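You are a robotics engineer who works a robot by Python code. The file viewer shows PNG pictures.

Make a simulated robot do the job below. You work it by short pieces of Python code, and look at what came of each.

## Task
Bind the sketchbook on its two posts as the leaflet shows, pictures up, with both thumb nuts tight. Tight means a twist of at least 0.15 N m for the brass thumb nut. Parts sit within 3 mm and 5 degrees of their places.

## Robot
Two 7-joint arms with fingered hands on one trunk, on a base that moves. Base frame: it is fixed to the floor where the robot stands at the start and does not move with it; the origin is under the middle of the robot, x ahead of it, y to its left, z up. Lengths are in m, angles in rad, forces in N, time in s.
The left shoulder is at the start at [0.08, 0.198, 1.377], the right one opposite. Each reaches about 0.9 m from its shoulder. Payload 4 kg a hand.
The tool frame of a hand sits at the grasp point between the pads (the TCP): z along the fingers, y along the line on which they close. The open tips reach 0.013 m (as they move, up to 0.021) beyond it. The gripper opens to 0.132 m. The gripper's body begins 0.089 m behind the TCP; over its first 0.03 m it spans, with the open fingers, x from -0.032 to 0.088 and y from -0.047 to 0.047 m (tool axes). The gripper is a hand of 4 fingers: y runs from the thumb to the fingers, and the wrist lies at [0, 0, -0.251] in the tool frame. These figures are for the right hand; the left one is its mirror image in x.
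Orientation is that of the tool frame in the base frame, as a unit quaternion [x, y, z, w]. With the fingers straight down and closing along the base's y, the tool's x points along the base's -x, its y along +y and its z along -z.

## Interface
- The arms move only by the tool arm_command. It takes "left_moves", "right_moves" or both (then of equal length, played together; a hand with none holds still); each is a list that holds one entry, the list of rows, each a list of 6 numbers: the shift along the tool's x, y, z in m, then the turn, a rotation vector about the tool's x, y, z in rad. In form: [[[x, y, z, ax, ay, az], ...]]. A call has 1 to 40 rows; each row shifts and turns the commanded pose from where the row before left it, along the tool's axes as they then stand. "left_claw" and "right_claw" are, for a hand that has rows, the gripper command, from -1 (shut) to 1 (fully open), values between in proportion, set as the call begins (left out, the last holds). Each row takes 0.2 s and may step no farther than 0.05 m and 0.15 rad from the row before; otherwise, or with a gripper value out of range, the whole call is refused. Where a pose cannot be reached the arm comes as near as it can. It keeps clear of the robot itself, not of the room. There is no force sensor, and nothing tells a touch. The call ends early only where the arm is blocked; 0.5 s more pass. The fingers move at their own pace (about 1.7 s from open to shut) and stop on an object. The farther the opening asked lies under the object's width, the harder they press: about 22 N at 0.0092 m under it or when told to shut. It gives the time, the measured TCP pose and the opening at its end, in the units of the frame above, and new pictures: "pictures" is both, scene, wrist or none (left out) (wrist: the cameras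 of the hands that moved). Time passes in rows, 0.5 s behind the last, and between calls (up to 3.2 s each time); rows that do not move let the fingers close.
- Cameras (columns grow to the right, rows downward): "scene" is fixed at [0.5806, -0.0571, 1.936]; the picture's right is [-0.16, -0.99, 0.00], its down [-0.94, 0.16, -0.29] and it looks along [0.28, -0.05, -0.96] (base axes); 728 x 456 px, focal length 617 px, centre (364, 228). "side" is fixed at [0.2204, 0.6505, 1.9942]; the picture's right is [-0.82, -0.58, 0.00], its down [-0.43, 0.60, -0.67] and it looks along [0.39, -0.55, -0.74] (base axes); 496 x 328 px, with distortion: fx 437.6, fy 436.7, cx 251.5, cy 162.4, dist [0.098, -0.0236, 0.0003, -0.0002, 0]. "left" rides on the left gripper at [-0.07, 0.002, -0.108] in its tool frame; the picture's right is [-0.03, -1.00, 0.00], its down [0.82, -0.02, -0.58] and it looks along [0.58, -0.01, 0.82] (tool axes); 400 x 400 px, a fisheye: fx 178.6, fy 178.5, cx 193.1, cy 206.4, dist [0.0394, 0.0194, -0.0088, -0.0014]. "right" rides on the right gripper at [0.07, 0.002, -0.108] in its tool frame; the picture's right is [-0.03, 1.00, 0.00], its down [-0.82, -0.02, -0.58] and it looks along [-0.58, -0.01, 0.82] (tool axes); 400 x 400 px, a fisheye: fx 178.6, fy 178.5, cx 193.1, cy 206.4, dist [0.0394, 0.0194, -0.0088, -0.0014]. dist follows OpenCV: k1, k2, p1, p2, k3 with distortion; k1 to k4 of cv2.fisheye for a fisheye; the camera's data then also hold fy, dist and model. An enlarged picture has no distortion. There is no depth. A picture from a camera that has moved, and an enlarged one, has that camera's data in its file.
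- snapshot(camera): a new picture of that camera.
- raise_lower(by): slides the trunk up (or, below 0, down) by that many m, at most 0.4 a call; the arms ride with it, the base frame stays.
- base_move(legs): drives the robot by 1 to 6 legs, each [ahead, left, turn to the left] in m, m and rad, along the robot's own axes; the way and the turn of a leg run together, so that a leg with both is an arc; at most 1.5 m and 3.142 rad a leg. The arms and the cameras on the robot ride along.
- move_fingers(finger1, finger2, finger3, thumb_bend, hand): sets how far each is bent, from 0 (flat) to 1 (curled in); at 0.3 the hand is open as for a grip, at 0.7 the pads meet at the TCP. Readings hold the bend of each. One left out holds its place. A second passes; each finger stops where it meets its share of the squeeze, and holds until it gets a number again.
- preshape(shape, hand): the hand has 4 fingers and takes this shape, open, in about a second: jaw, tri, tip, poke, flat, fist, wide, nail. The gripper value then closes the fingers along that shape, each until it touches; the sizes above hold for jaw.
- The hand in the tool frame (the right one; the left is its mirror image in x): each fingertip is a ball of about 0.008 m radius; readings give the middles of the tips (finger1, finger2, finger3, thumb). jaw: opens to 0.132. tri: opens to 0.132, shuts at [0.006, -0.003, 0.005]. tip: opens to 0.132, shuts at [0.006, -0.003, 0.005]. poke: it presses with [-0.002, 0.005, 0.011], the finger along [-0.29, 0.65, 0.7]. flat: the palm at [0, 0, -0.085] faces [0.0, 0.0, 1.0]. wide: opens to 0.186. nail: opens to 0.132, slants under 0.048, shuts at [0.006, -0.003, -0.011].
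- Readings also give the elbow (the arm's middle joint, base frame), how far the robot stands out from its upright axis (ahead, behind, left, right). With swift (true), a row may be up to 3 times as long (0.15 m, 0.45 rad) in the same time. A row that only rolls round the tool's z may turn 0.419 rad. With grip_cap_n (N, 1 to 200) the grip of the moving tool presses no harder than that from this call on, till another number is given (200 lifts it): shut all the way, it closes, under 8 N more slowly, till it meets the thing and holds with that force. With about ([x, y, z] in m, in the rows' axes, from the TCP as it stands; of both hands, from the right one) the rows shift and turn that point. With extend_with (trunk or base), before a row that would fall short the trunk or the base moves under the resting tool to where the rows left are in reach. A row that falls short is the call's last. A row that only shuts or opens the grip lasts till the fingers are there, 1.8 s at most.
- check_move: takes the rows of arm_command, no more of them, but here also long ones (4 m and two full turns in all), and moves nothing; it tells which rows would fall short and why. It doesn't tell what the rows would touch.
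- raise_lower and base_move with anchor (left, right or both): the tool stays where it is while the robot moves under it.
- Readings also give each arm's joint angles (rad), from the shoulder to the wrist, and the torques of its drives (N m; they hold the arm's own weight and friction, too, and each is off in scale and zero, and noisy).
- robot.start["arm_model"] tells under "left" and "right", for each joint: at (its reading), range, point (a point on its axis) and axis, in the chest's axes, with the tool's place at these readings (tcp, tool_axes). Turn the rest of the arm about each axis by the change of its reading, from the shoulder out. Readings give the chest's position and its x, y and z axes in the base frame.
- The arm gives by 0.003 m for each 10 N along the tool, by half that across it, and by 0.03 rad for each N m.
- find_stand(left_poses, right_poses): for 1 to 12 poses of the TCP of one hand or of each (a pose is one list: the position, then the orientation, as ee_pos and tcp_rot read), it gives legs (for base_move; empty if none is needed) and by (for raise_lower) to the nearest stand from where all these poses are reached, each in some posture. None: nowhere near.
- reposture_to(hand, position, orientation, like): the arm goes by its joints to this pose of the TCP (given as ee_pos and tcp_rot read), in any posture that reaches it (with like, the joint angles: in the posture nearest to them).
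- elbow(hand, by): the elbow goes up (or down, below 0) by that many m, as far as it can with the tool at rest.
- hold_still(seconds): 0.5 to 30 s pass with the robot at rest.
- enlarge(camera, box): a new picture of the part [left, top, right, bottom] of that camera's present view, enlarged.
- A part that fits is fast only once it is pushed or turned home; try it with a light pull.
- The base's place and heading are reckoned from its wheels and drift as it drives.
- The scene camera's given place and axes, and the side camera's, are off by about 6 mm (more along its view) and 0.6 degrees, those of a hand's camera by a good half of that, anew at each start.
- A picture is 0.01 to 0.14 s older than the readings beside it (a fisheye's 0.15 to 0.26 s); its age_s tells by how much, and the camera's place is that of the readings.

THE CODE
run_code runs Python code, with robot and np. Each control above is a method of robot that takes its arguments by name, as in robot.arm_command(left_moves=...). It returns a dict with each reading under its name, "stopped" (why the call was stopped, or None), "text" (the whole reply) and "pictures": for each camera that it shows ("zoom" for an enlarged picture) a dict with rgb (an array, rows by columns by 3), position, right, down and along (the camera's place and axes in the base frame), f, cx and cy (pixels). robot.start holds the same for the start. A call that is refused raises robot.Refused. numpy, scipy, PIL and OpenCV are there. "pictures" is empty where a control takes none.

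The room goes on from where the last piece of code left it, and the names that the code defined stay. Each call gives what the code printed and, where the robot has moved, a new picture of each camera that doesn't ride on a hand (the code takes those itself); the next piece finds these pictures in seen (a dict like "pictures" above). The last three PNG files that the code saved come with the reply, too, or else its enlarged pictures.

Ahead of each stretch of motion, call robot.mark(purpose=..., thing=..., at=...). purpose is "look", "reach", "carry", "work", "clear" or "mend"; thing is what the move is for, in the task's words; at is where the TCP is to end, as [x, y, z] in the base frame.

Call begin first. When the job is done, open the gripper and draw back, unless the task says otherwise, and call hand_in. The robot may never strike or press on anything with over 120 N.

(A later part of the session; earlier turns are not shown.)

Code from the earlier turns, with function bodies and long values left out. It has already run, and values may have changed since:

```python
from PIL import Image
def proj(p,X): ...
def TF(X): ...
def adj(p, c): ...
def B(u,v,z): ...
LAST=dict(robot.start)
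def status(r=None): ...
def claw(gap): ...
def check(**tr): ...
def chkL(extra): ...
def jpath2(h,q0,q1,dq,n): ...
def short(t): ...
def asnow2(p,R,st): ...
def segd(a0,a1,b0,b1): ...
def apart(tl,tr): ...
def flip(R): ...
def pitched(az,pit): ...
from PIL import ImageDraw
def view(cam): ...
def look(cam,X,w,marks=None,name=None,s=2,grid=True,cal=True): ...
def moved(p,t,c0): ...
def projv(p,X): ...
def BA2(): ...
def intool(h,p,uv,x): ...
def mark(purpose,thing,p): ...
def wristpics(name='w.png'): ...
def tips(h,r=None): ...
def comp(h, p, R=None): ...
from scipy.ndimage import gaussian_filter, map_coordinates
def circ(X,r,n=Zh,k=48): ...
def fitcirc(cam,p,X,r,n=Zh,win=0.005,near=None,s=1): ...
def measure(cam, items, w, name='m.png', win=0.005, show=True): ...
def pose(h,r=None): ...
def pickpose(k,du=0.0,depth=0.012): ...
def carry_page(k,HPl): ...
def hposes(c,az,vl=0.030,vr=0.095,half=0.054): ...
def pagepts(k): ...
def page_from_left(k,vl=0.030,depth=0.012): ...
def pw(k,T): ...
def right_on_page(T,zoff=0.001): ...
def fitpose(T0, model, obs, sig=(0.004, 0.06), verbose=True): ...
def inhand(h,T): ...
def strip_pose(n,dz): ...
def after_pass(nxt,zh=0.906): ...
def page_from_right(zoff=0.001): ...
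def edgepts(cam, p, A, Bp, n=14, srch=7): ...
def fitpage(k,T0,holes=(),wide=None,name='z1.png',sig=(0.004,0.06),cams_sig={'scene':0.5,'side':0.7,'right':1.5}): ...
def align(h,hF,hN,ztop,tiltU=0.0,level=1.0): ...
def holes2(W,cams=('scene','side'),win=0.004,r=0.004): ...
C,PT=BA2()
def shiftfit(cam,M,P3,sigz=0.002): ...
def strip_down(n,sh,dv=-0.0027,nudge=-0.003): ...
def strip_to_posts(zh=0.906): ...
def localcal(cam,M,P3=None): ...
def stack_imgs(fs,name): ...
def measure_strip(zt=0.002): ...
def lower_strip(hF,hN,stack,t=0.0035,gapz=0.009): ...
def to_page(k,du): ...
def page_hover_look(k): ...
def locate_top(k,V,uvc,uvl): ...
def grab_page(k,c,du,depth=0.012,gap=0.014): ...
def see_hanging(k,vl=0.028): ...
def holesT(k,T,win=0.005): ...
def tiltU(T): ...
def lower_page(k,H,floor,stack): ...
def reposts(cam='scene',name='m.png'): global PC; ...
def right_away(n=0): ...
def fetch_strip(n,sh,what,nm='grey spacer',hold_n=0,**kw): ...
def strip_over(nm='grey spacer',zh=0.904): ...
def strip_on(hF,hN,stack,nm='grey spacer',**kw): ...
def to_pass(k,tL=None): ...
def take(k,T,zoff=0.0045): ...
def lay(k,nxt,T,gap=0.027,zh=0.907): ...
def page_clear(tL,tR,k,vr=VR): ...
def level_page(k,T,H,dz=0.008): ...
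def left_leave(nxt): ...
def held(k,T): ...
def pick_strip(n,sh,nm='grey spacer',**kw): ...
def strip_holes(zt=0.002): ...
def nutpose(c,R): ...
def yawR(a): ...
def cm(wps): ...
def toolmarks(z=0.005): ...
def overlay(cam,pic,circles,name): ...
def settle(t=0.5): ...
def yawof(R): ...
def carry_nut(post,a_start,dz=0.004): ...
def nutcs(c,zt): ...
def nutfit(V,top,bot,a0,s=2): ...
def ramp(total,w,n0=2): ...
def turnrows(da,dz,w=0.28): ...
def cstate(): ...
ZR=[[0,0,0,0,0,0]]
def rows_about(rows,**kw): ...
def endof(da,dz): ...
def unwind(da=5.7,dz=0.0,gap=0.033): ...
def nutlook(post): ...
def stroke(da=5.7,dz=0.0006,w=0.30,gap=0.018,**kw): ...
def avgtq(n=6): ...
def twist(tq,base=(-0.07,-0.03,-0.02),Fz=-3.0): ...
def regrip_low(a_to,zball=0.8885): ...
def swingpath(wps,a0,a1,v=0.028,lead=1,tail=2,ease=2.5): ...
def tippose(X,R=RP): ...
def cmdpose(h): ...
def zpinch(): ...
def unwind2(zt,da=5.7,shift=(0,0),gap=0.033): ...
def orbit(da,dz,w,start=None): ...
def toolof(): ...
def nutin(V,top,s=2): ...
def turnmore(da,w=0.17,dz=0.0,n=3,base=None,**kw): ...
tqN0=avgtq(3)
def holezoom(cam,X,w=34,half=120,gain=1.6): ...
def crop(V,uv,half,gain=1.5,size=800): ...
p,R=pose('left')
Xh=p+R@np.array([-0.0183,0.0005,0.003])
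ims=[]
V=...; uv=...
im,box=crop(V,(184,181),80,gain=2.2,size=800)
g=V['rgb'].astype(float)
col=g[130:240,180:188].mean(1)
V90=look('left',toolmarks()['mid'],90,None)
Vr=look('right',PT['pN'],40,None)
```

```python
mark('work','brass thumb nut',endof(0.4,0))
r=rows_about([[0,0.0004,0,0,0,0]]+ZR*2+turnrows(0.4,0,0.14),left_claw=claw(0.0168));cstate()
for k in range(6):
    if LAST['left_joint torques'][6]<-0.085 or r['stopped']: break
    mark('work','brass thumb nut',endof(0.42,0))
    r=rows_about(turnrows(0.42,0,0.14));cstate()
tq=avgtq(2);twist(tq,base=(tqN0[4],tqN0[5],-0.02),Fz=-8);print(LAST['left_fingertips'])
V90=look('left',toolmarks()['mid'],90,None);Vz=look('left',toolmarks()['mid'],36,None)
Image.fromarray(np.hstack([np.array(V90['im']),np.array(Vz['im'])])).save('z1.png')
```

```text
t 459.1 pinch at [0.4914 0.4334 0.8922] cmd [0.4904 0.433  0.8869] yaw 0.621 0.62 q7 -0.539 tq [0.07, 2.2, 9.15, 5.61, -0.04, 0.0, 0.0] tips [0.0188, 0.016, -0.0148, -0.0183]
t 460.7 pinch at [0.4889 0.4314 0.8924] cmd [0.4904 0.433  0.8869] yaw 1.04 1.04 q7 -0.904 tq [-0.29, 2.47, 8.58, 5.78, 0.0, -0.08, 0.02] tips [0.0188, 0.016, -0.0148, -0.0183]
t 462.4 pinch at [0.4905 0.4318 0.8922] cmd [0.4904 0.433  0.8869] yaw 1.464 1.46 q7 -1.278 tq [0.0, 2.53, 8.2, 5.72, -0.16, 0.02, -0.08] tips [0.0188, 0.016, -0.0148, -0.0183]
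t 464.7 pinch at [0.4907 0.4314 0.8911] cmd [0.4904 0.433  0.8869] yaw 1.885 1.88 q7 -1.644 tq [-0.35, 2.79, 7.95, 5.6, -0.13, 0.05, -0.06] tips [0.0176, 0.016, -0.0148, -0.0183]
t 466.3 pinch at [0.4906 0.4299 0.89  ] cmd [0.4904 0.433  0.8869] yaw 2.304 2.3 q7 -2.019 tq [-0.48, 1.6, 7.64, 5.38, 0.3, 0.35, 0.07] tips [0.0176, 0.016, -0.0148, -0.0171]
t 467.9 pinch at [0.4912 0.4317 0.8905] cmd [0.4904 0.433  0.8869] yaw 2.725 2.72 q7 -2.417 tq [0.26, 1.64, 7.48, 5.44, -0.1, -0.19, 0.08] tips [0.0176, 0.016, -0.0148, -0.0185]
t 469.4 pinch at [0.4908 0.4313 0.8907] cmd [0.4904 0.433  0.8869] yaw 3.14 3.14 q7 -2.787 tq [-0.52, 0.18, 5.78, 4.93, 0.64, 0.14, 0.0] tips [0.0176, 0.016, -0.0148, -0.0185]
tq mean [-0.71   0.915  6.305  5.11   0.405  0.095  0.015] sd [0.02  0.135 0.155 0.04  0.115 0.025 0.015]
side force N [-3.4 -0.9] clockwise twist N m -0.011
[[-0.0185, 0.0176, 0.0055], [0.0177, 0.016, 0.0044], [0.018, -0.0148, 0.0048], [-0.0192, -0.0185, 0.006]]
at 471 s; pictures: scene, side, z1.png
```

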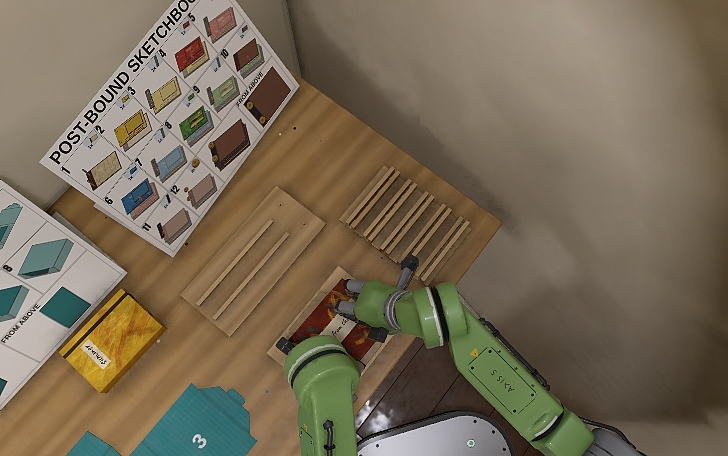

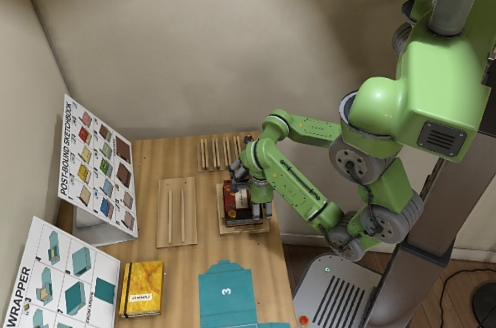

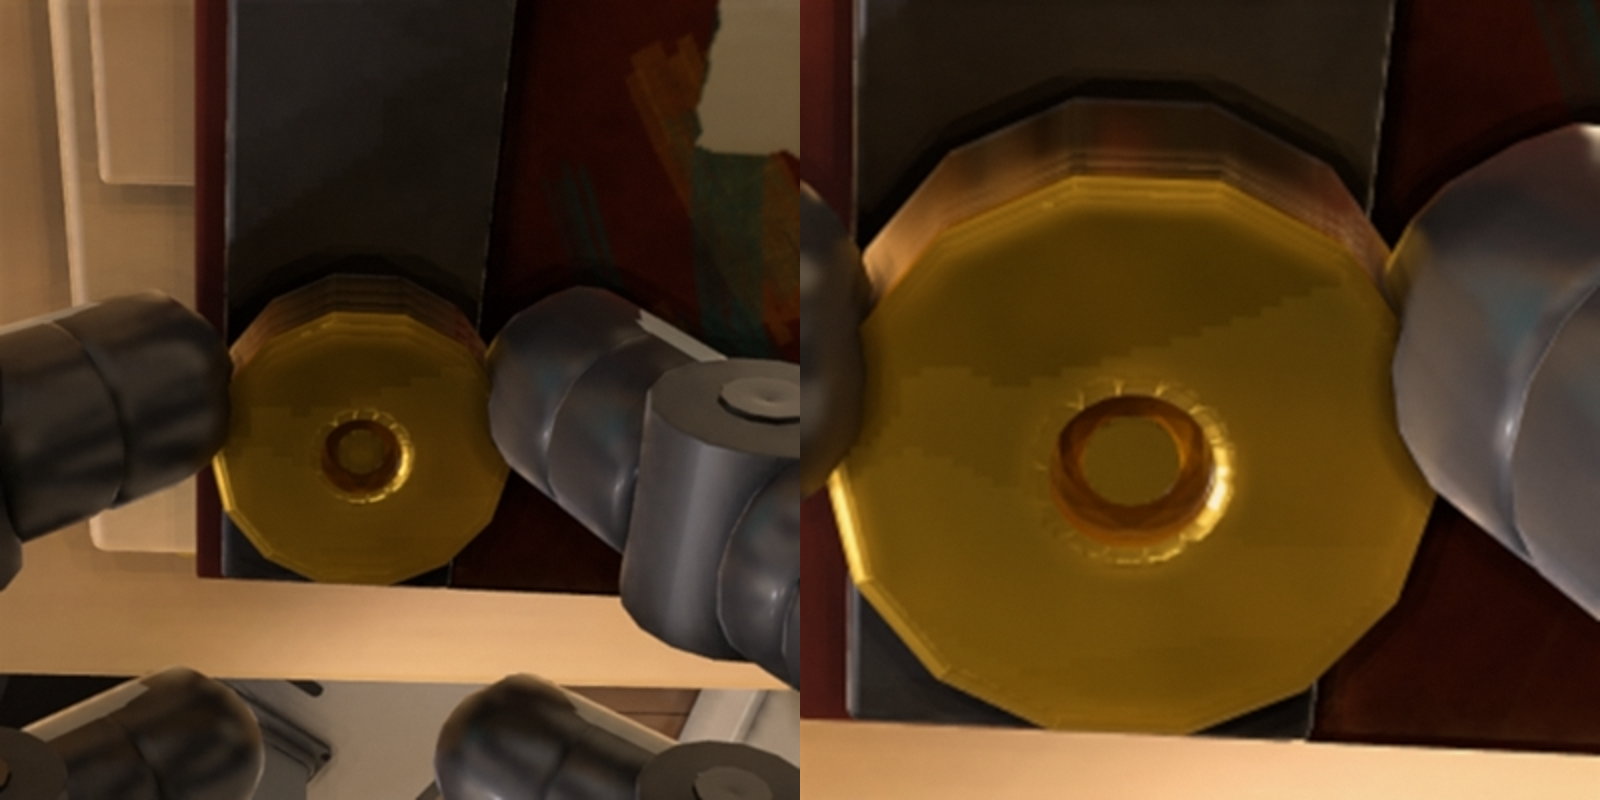

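```python
p,R=pose('left');Xh=p+R@np.array([-0.0183+0.003,0.0015,0.003])
ims=[]
for i in range(4):
    V2,uv=holezoom('left',Xh,w=34);ims.append(V2['rgb'].astype(float))
V2['rgb']=np.mean(ims,0).astype(np.uint8)
im2,box=crop(V2,uv,100,gain=2.2,size=1000);print(box,uv)
Image.fromarray(im2).save('z1.png')
a_=look('right',B(0.526,0.45,0.876),160,None);b_=look('left',B(0.526,0.46,0.876),260,None)
Image.fromarray(np.hstack([np.array(a_['im']),np.array(b_['im'])])).save('z2.png')
a_=look('side',B(0.526,0.49,0.86),90,None);b_=look('scene',B(0.526,0.49,0.86),170,None)
ia,ib=a_['im'],b_['im'];W_=ia.width+ib.width;o=Image.new('RGB',(W_,max(ia.height,ib.height)));o.paste(ia,(0,0));o.paste(ib,(ia.width,0));o.save('z3.png')
status()
```

```text
(98, 101, 298, 301) [198.9574 201.7866]
left at [0.4731 0.4329 0.8947] off mm [ 1.  -0.1  2.8] rot [ 0.0052 -0.0023 -0.0015] gap 0.0179 q [-0.19 -0.59  0.77  1.82  1.11 -2.65 -2.78] elb [0.27 0.22 1.05]
right at [0.5306 0.5537 0.8852] off mm [2.1 0.6 3. ] rot [ 0.0056 -0.0044 -0.0017] gap 0.0 q [-0.53 -0.29  0.61  1.55  2.86  1.6  -0.82] elb [0.1  0.56 1.04]
t 470.5 chest [0.3167, -0.1884, 1.3513] stopped None
at 476 s; pictures: z1.png, z2.png
```

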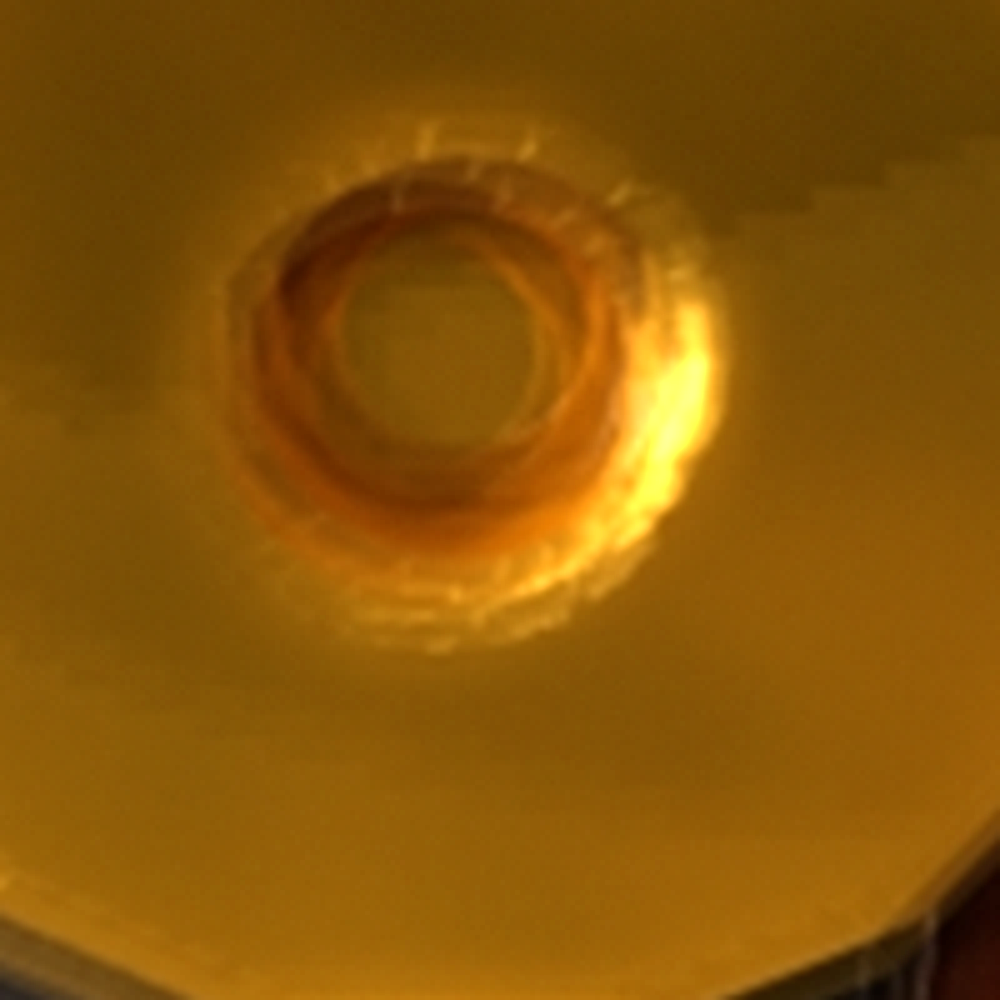

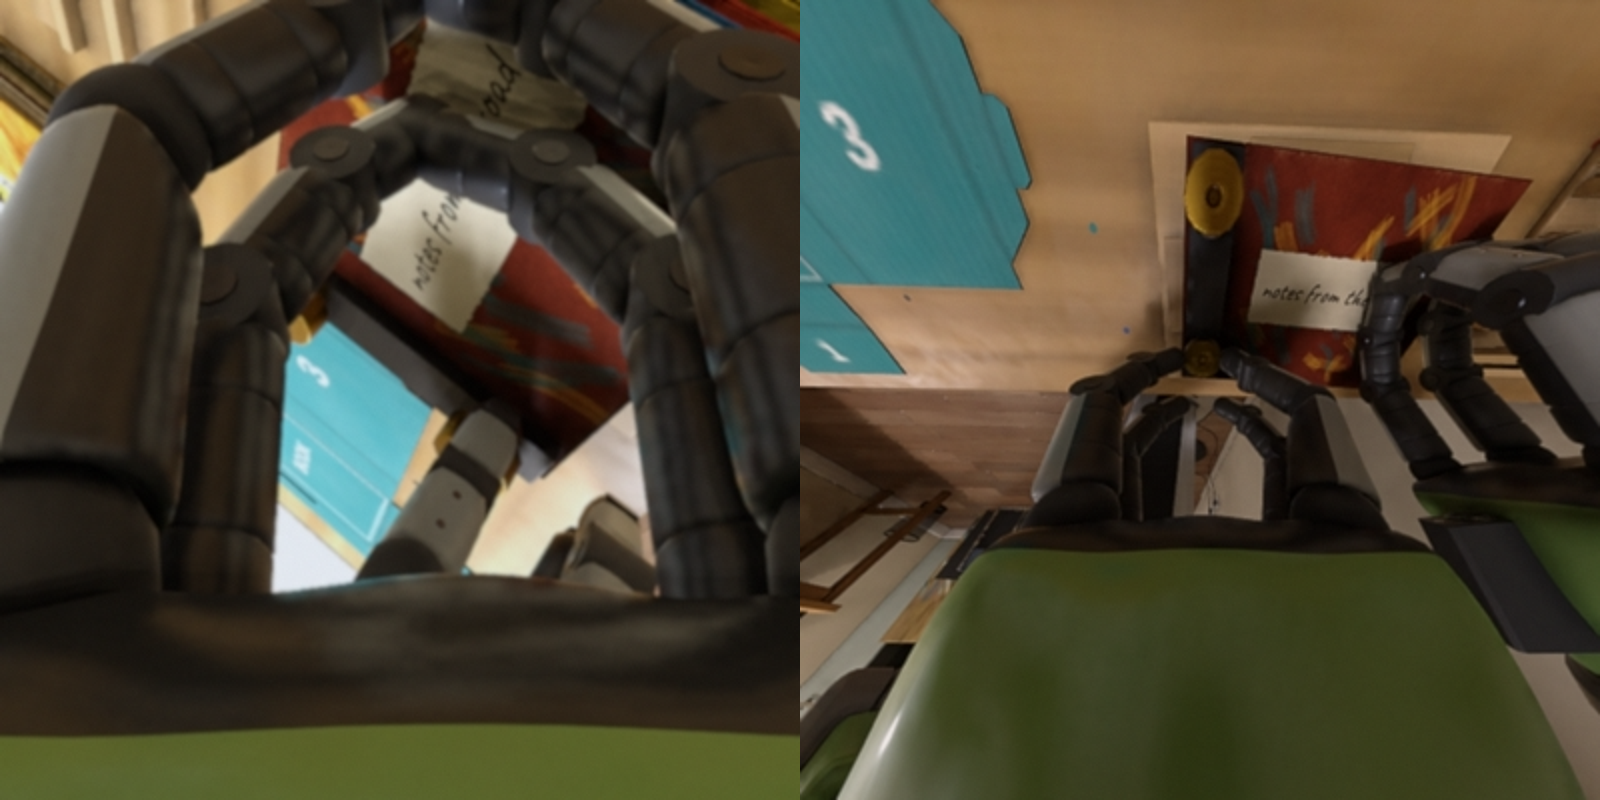

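View z3.png

```text
The path z3.png is not an absolute path, it should start with `/`. Maybe you meant /z3.png?
```

```python
import os
print(os.getcwd())
a_=look('side',B(0.526,0.49,0.86),90,None);b_=look('scene',B(0.526,0.49,0.86),170,None)
ia,ib=a_['im'],b_['im'];W_=ia.width+ib.width;o=Image.new('RGB',(W_,max(ia.height,ib.height)));o.paste(ia,(0,0));o.paste(ib,(ia.width,0));o.save('z1.png')
up=np.array([0,0,1.0])
mk={k:np.r_[PT[k][:2],0.876] for k in ['cHF','cHN','cEF','cEN']}
mk['F']=np.r_[PT['pF'][:2],0.893];mk['N']=np.r_[PT['pN'][:2],0.893];mk['jHF']=PT['jHF']
b_=look('left',B(0.55,0.48,0.876),190,mk,'z2.png',s=3)
for k in mk: print(k,TF(mk[k]).round(4))
```

```text
/workdir/runs/start0
cHF [0.5818 0.42   0.876 ]
cHN [0.467  0.4197 0.876 ]
cEF [0.5813 0.5799 0.876 ]
cEN [0.4672 0.5793 0.876 ]
F [0.5611 0.4326 0.893 ]
N [0.489  0.4329 0.893 ]
jHF [0.6015 0.4005 0.8367]
at 481 s; pictures: z2.png
```

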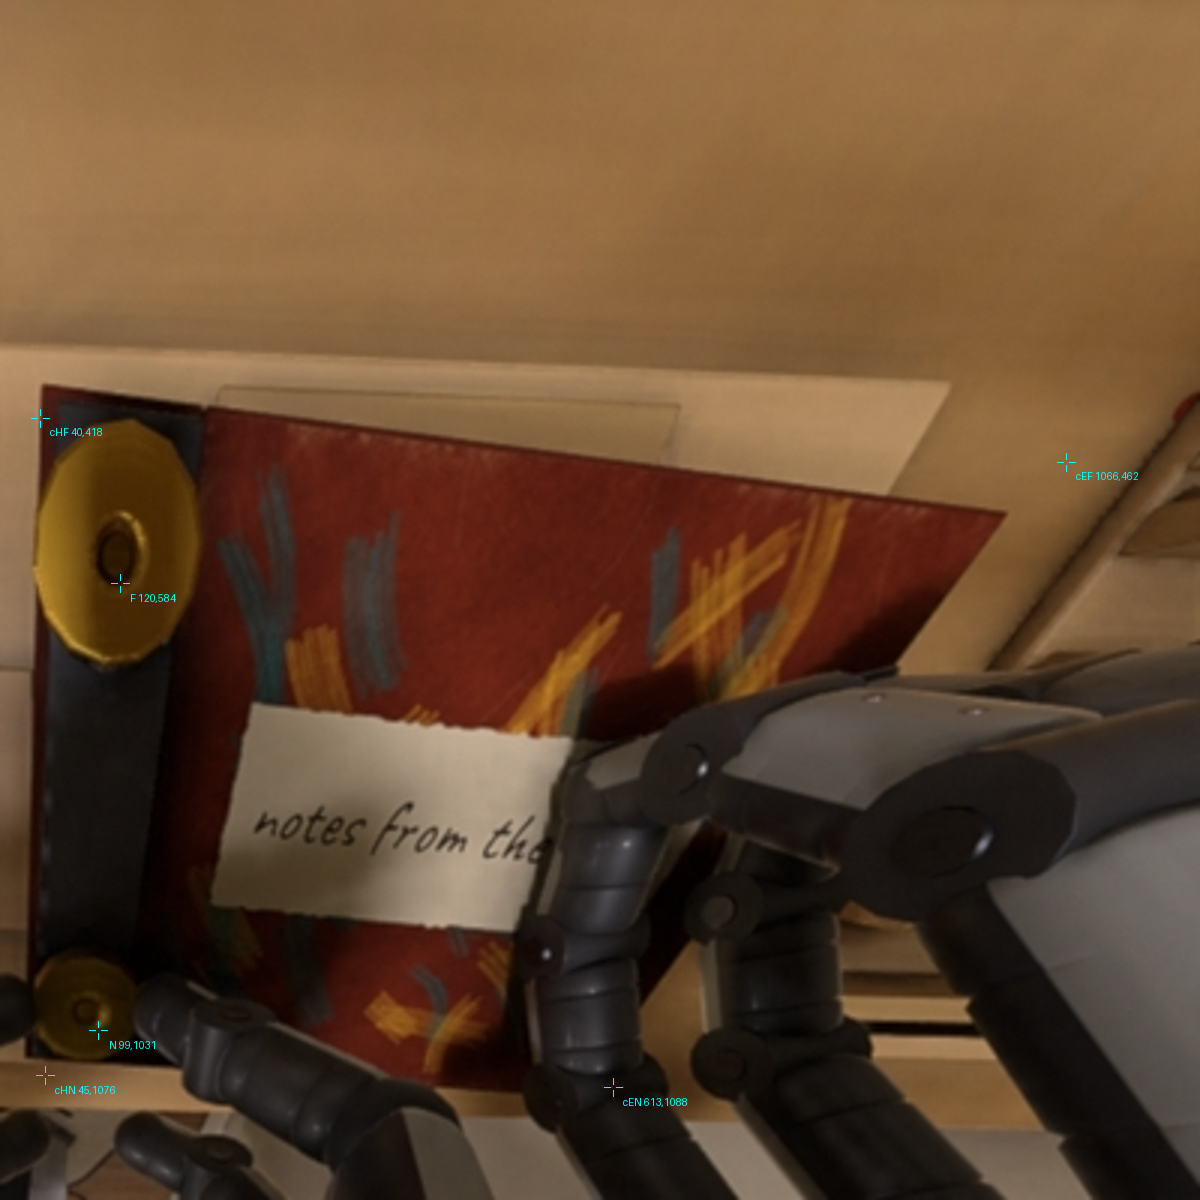

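View /workdir/runs/start0/z1.png

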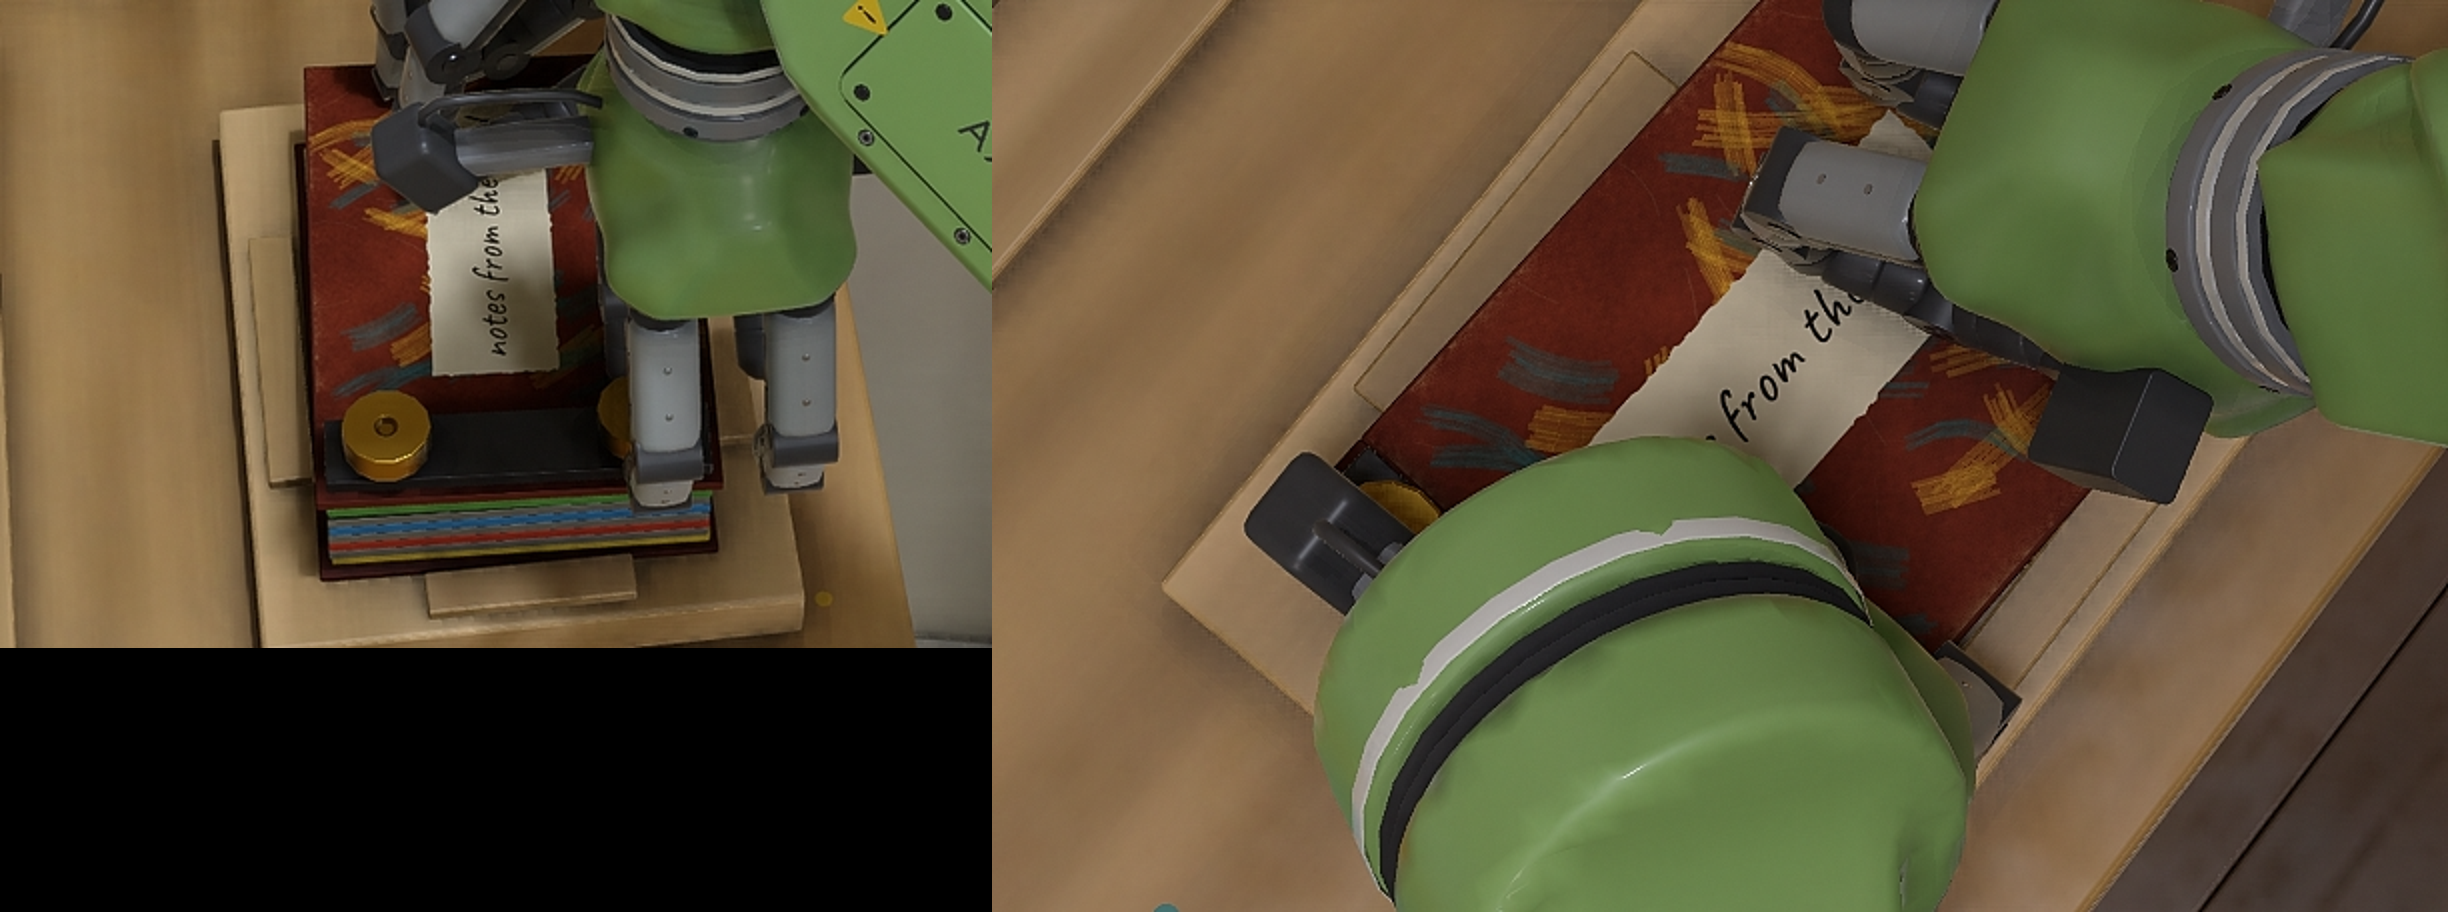

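```python
def avgzoom(cam,X,w,n=4,s=2,marks=None,gain=1.0):
    ps=[look(cam,X,w,None,s=1) for i in range(n)];p=ps[-1];p['rgb']=np.clip(np.mean([q['rgb'].astype(float) for q in ps],0)*gain,0,255).astype(np.uint8)
    im=Image.fromarray(p['rgb']);im=im.resize((im.width*s,im.height*s),Image.BICUBIC);d=ImageDraw.Draw(im)
    for k,Y in (marks or {}).items():
        u,v=proj(adj(p,C[cam]),Y)*s
        for a_,b_ in [((-9,0),(-3,0)),((3,0),(9,0)),((0,-9),(0,-3)),((0,3),(0,9))]: d.line([u+a_[0],v+a_[1],u+b_[0],v+b_[1]],fill=(0,255,255))
        d.text((u+10,v+8),f'{k} {u:.0f},{v:.0f}',fill=(0,255,255))
    p['im']=im;return p
mk2={k+'t':np.r_[PT[k][:2],0.876] for k in ['cHF','cHN','cEF','cEN']};mk2.update({k:PT[k] for k in ['cHF','cHN','cEF','cEN','jHF']});mk2['F']=mk['F'];mk2['N']=mk['N']
S1=avgzoom('side',B(0.526,0.49,0.86),84,s=3,marks=mk2,gain=1.3);S1['im'].save('z1.png')
S2=avgzoom('scene',B(0.526,0.5,0.86),190,s=2,marks=mk2,gain=1.2);S2['im'].save('z2.png')
```

```text
at 486 s; pictures: z1.png, z2.png
```

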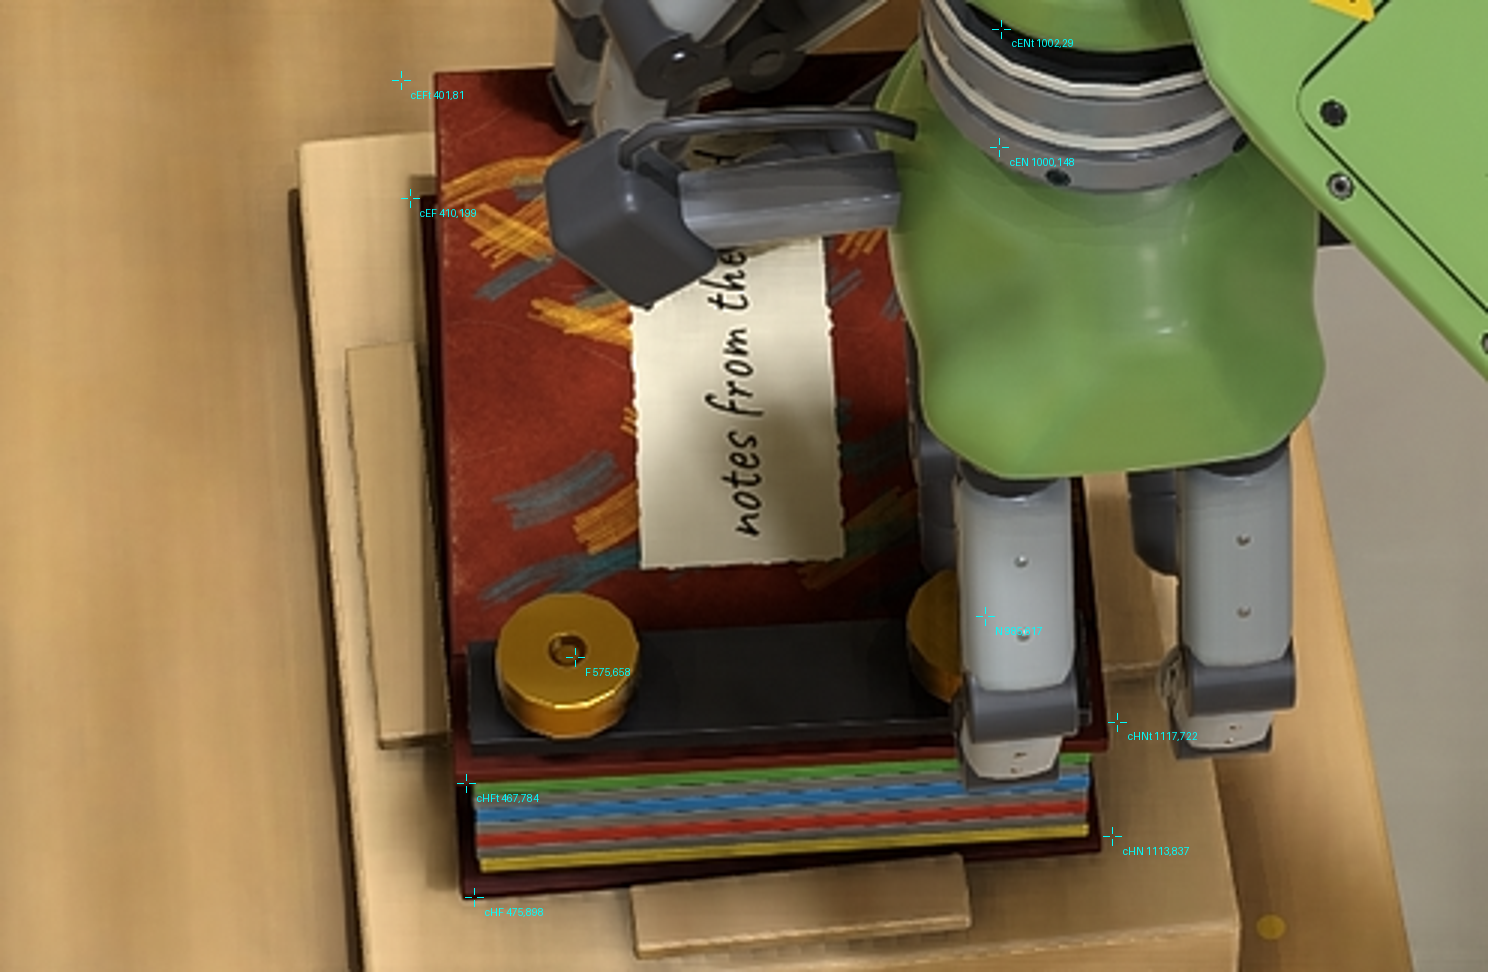

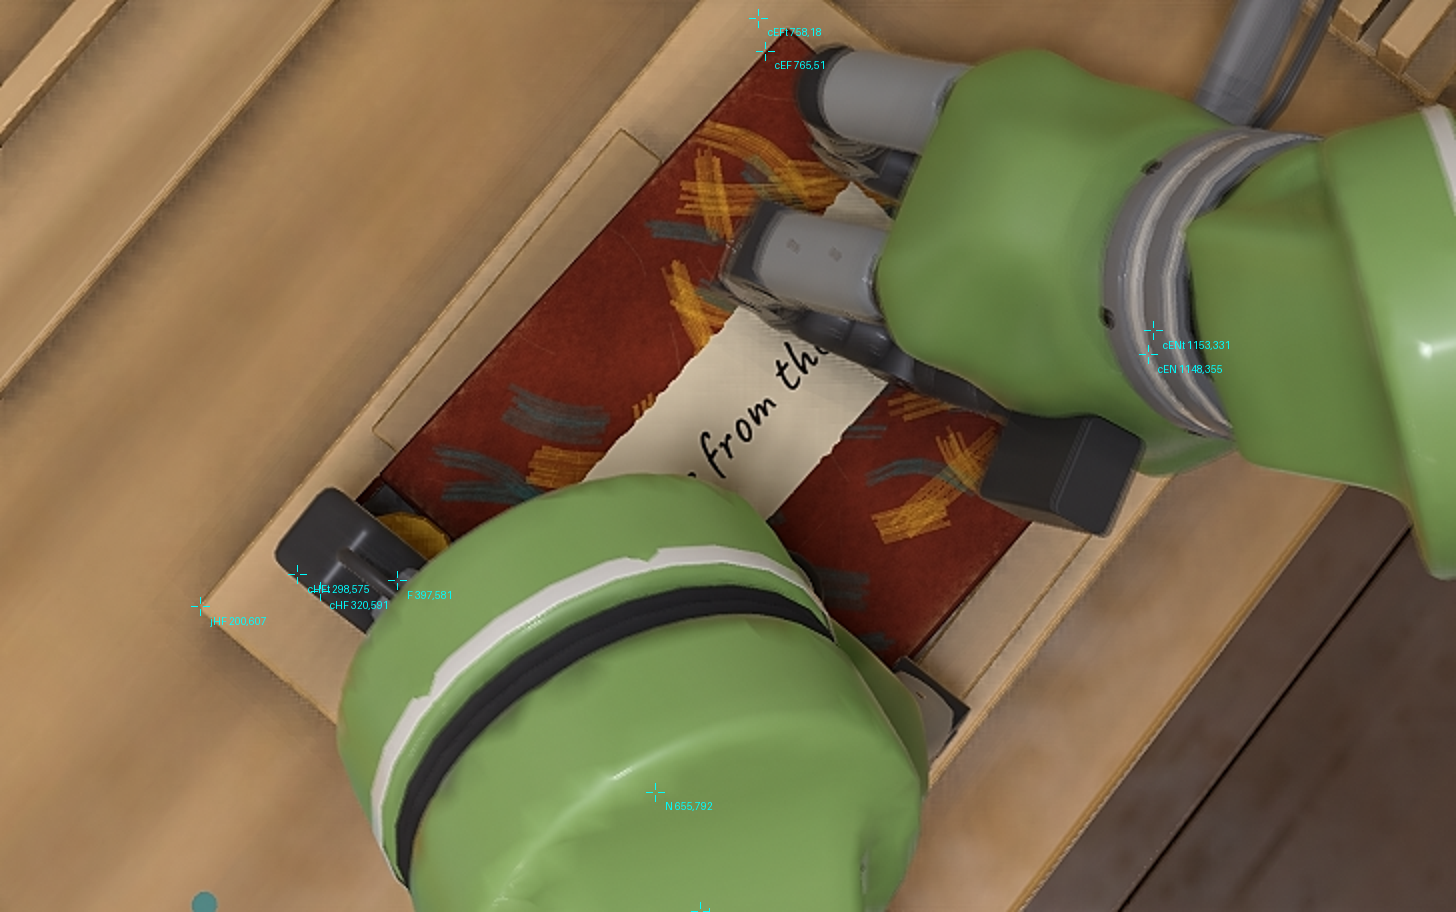

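```python
settle();cstate();print(LAST['left_fingertips'])
p,R=pose('left');Xh=p+R@np.array([-0.0183+0.001,0.0015,0.003])
ims=[]
for i in range(3):
    V2,uv=holezoom('left',Xh,w=34);ims.append(V2['rgb'].astype(float))
print([np.abs(x-ims[0]).mean().round(2) for x in ims])
V2['rgb']=np.mean(ims,0).astype(np.uint8)
def holecentre(V_):
    g=V_['rgb'].astype(float);rr=gaussian_filter(g[...,1]/(g[...,0]+1),1.5);m=(rr<0.53);m[:110]=0;m[290:]=0;m[:,:110]=0;m[:,290:]=0
    ys,xs=np.nonzero(m);return (xs.min()+xs.max())/2,(ys.min()+ys.max())/2
c1,c2=holecentre(V),holecentre(V2);print(c1,c2)
Image.fromarray(np.hstack([crop(V,c1,70,2.2,840)[0],crop(V2,c2,70,2.2,840)[0]])).save('z1.png')
Image.fromarray(np.hstack([np.clip(V['rgb']*2.0,0,255).astype(np.uint8),np.clip(V2['rgb']*2.0,0,255).astype(np.uint8)])).resize((1600,800),Image.BICUBIC).save('z2.png')
```

```text
t 489.4 pinch at [0.4899 0.4324 0.8923] cmd [0.4904 0.433  0.8869] yaw 3.138 3.14 q7 -2.782 tq [0.46, 1.82, 6.91, 5.27, -0.36, -0.22, 0.01] tips [0.0176, 0.016, -0.0148, -0.0185]
[[-0.0185, 0.0176, 0.0055], [0.0177, 0.016, 0.0044], [0.018, -0.0148, 0.0048], [-0.0192, -0.0185, 0.006]]
[np.float64(0.0), np.float64(3.16), np.float64(3.47)]
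(np.float64(181.0), np.float64(179.0)) (np.float64(216.5), np.float64(199.5))
at 490 s; pictures: scene, side, z1.png, z2.png
```

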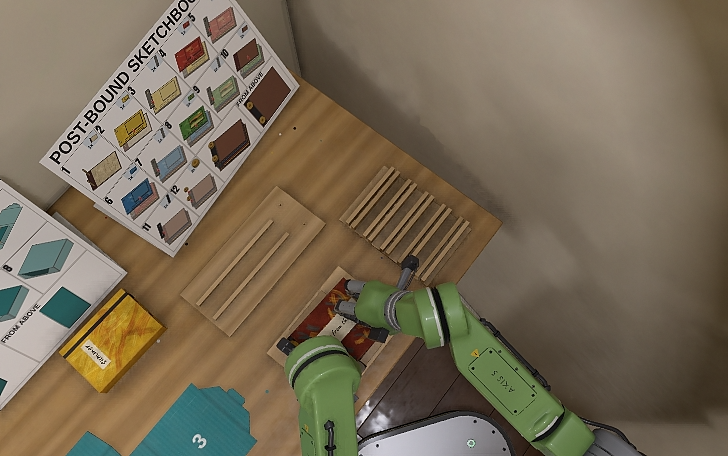

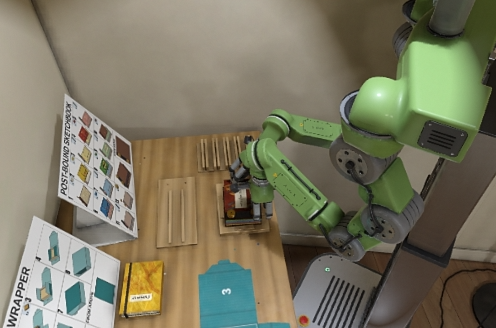

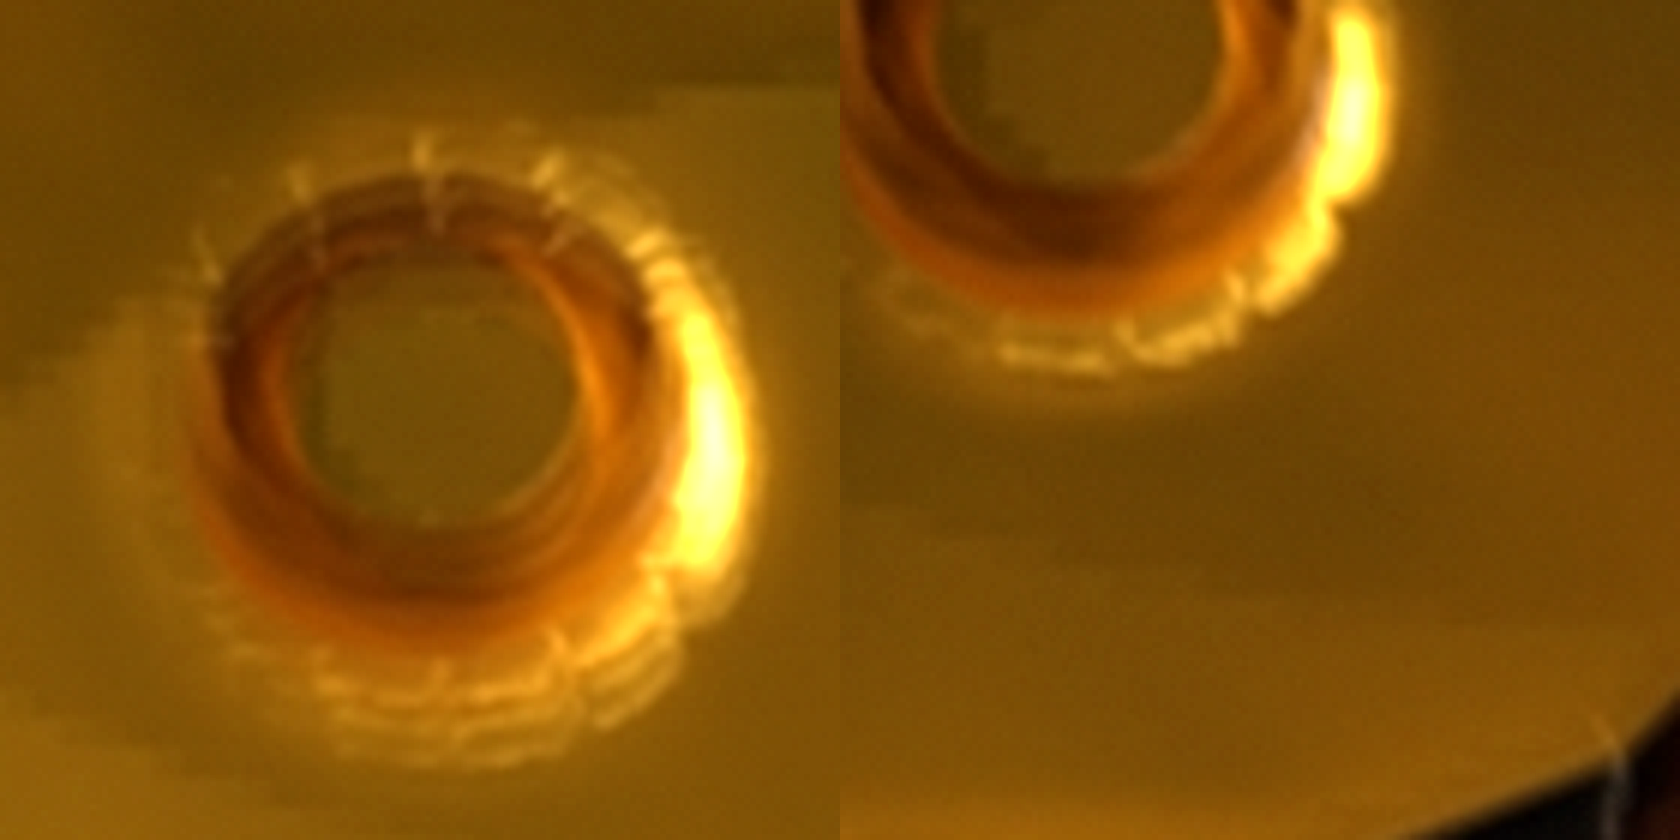

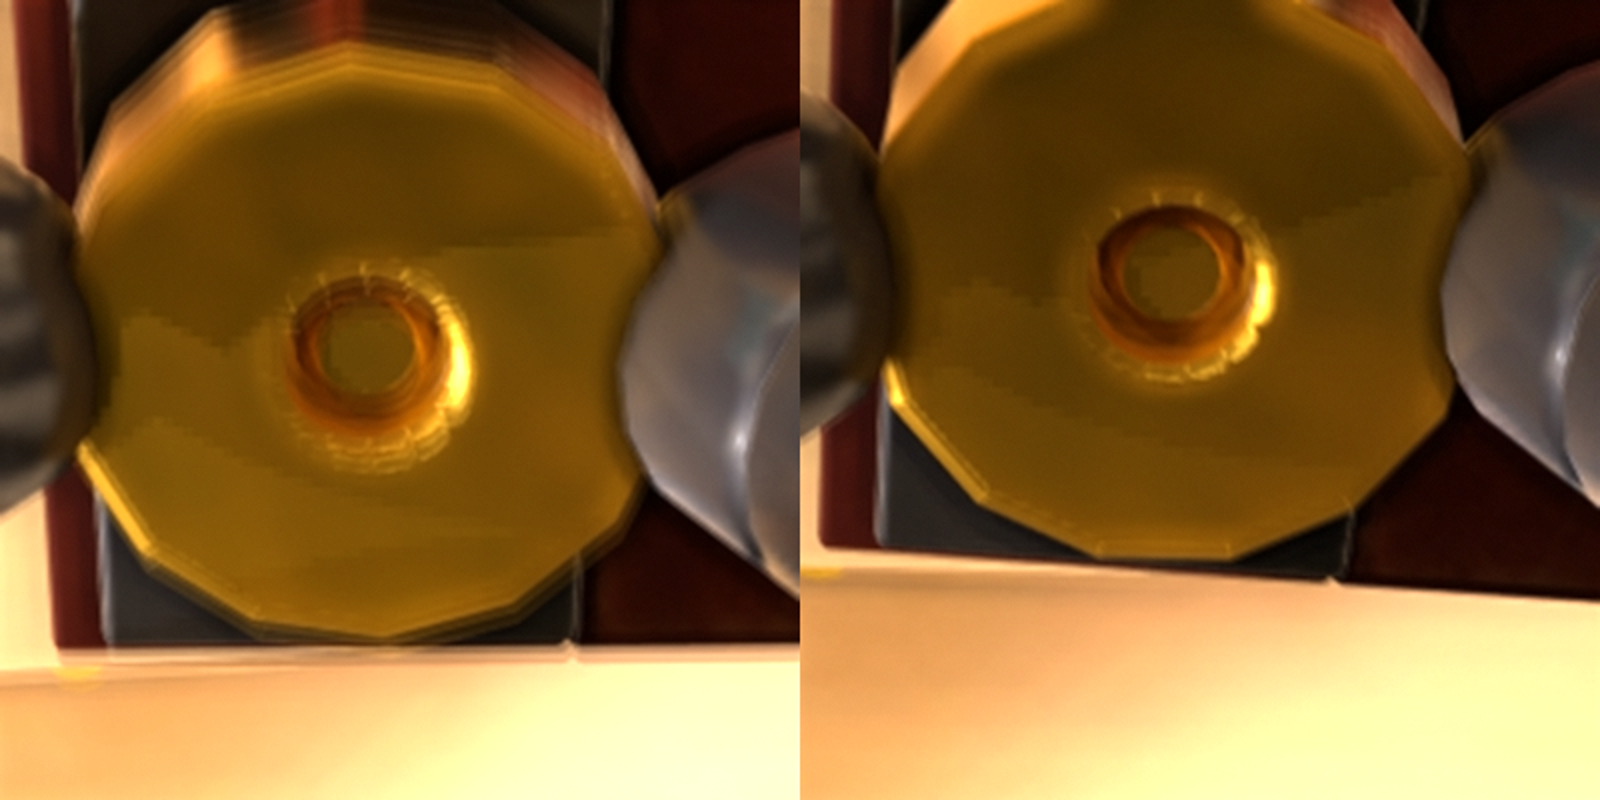

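```python
Image.fromarray(crop(V2,(186,141),80,2.2,800)[0]).save('z1.png')
g=V2['rgb'].astype(float)
col=g[90:195,182:190].mean(1)
import itertools
print(' '.join(f'{90+i}:{c[0]:.0f}/{c[1]/c[0]:.2f}' for i,c in enumerate(col)))
VF,uvF=holezoom('left',np.r_[PT['pF'][:2],0.893],w=50)
Image.fromarray(np.clip(VF['rgb']*1.6,0,255).astype(np.uint8)).resize((1000,1000),Image.BICUBIC).save('z2.png')
print(TF(VF['position']),VF['f'])
```

```text
90:51/0.59 91:52/0.59 92:54/0.59 93:57/0.59 94:59/0.60 95:59/0.60 96:58/0.60 97:58/0.60 98:58/0.61 99:58/0.61 100:58/0.61 101:52/0.59 102:43/0.54 103:33/0.46 104:26/0.36 105:24/0.31 106:25/0.31 107:26/0.33 108:26/0.33 109:27/0.35 110:27/0.36 111:27/0.37 112:28/0.41 113:30/0.46 114:33/0.53 115:36/0.58 116:39/0.61 117:40/0.61 118:40/0.60 119:41/0.62 120:41/0.62 121:42/0.61 122:42/0.61 123:43/0.62 124:44/0.63 125:44/0.62 126:44/0.63 127:45/0.62 128:46/0.63 129:48/0.63 130:49/0.64 131:49/0.63 132:49/0.63 133:49/0.63 134:49/0.63 135:49/0.63 136:50/0.63 137:49/0.63 138:50/0.62 139:49/0.63 140:50/0.63 141:50/0.63 142:50/0.63 143:50/0.63 144:50/0.63 145:50/0.62 146:50/0.62 147:50/0.62 148:50/0.62 149:50/0.63 150:50/0.62 151:50/0.63 152:50/0.63 153:50/0.63 154:50/0.63 155:50/0.63 156:50/0.63 157:50/0.62 158:48/0.60 159:45/0.56 160:42/0.52 161:40/0.47 162:39/0.42 163:39/0.40 164:40/0.41 165:41/0.43 166:40/0.42 167:40/0.42 168:40/0.42 169:40/0.42 170:41/0.42 171:44/0.43 172:49/0.44 173:54/0.47 174:60/0.47 175:64/0.48 176:66/0.48 177:68/0.47 178:70/0.46 179:72/0.47 180:75/0.50 181:77/0.54 182:78/0.57 183:77/0.61 184:75/0.63 185:73/0.63 186:74/0.64 187:79/0.66 188:86/0.68 189:88/0.69 190:82/0.67 191:71/0.64 192:64/0.61 193:62/0.60 194:63/0.62
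[0.5427 0.4282 1.0028] 715.7
at 493 s; pictures: z1.png, z2.png
```

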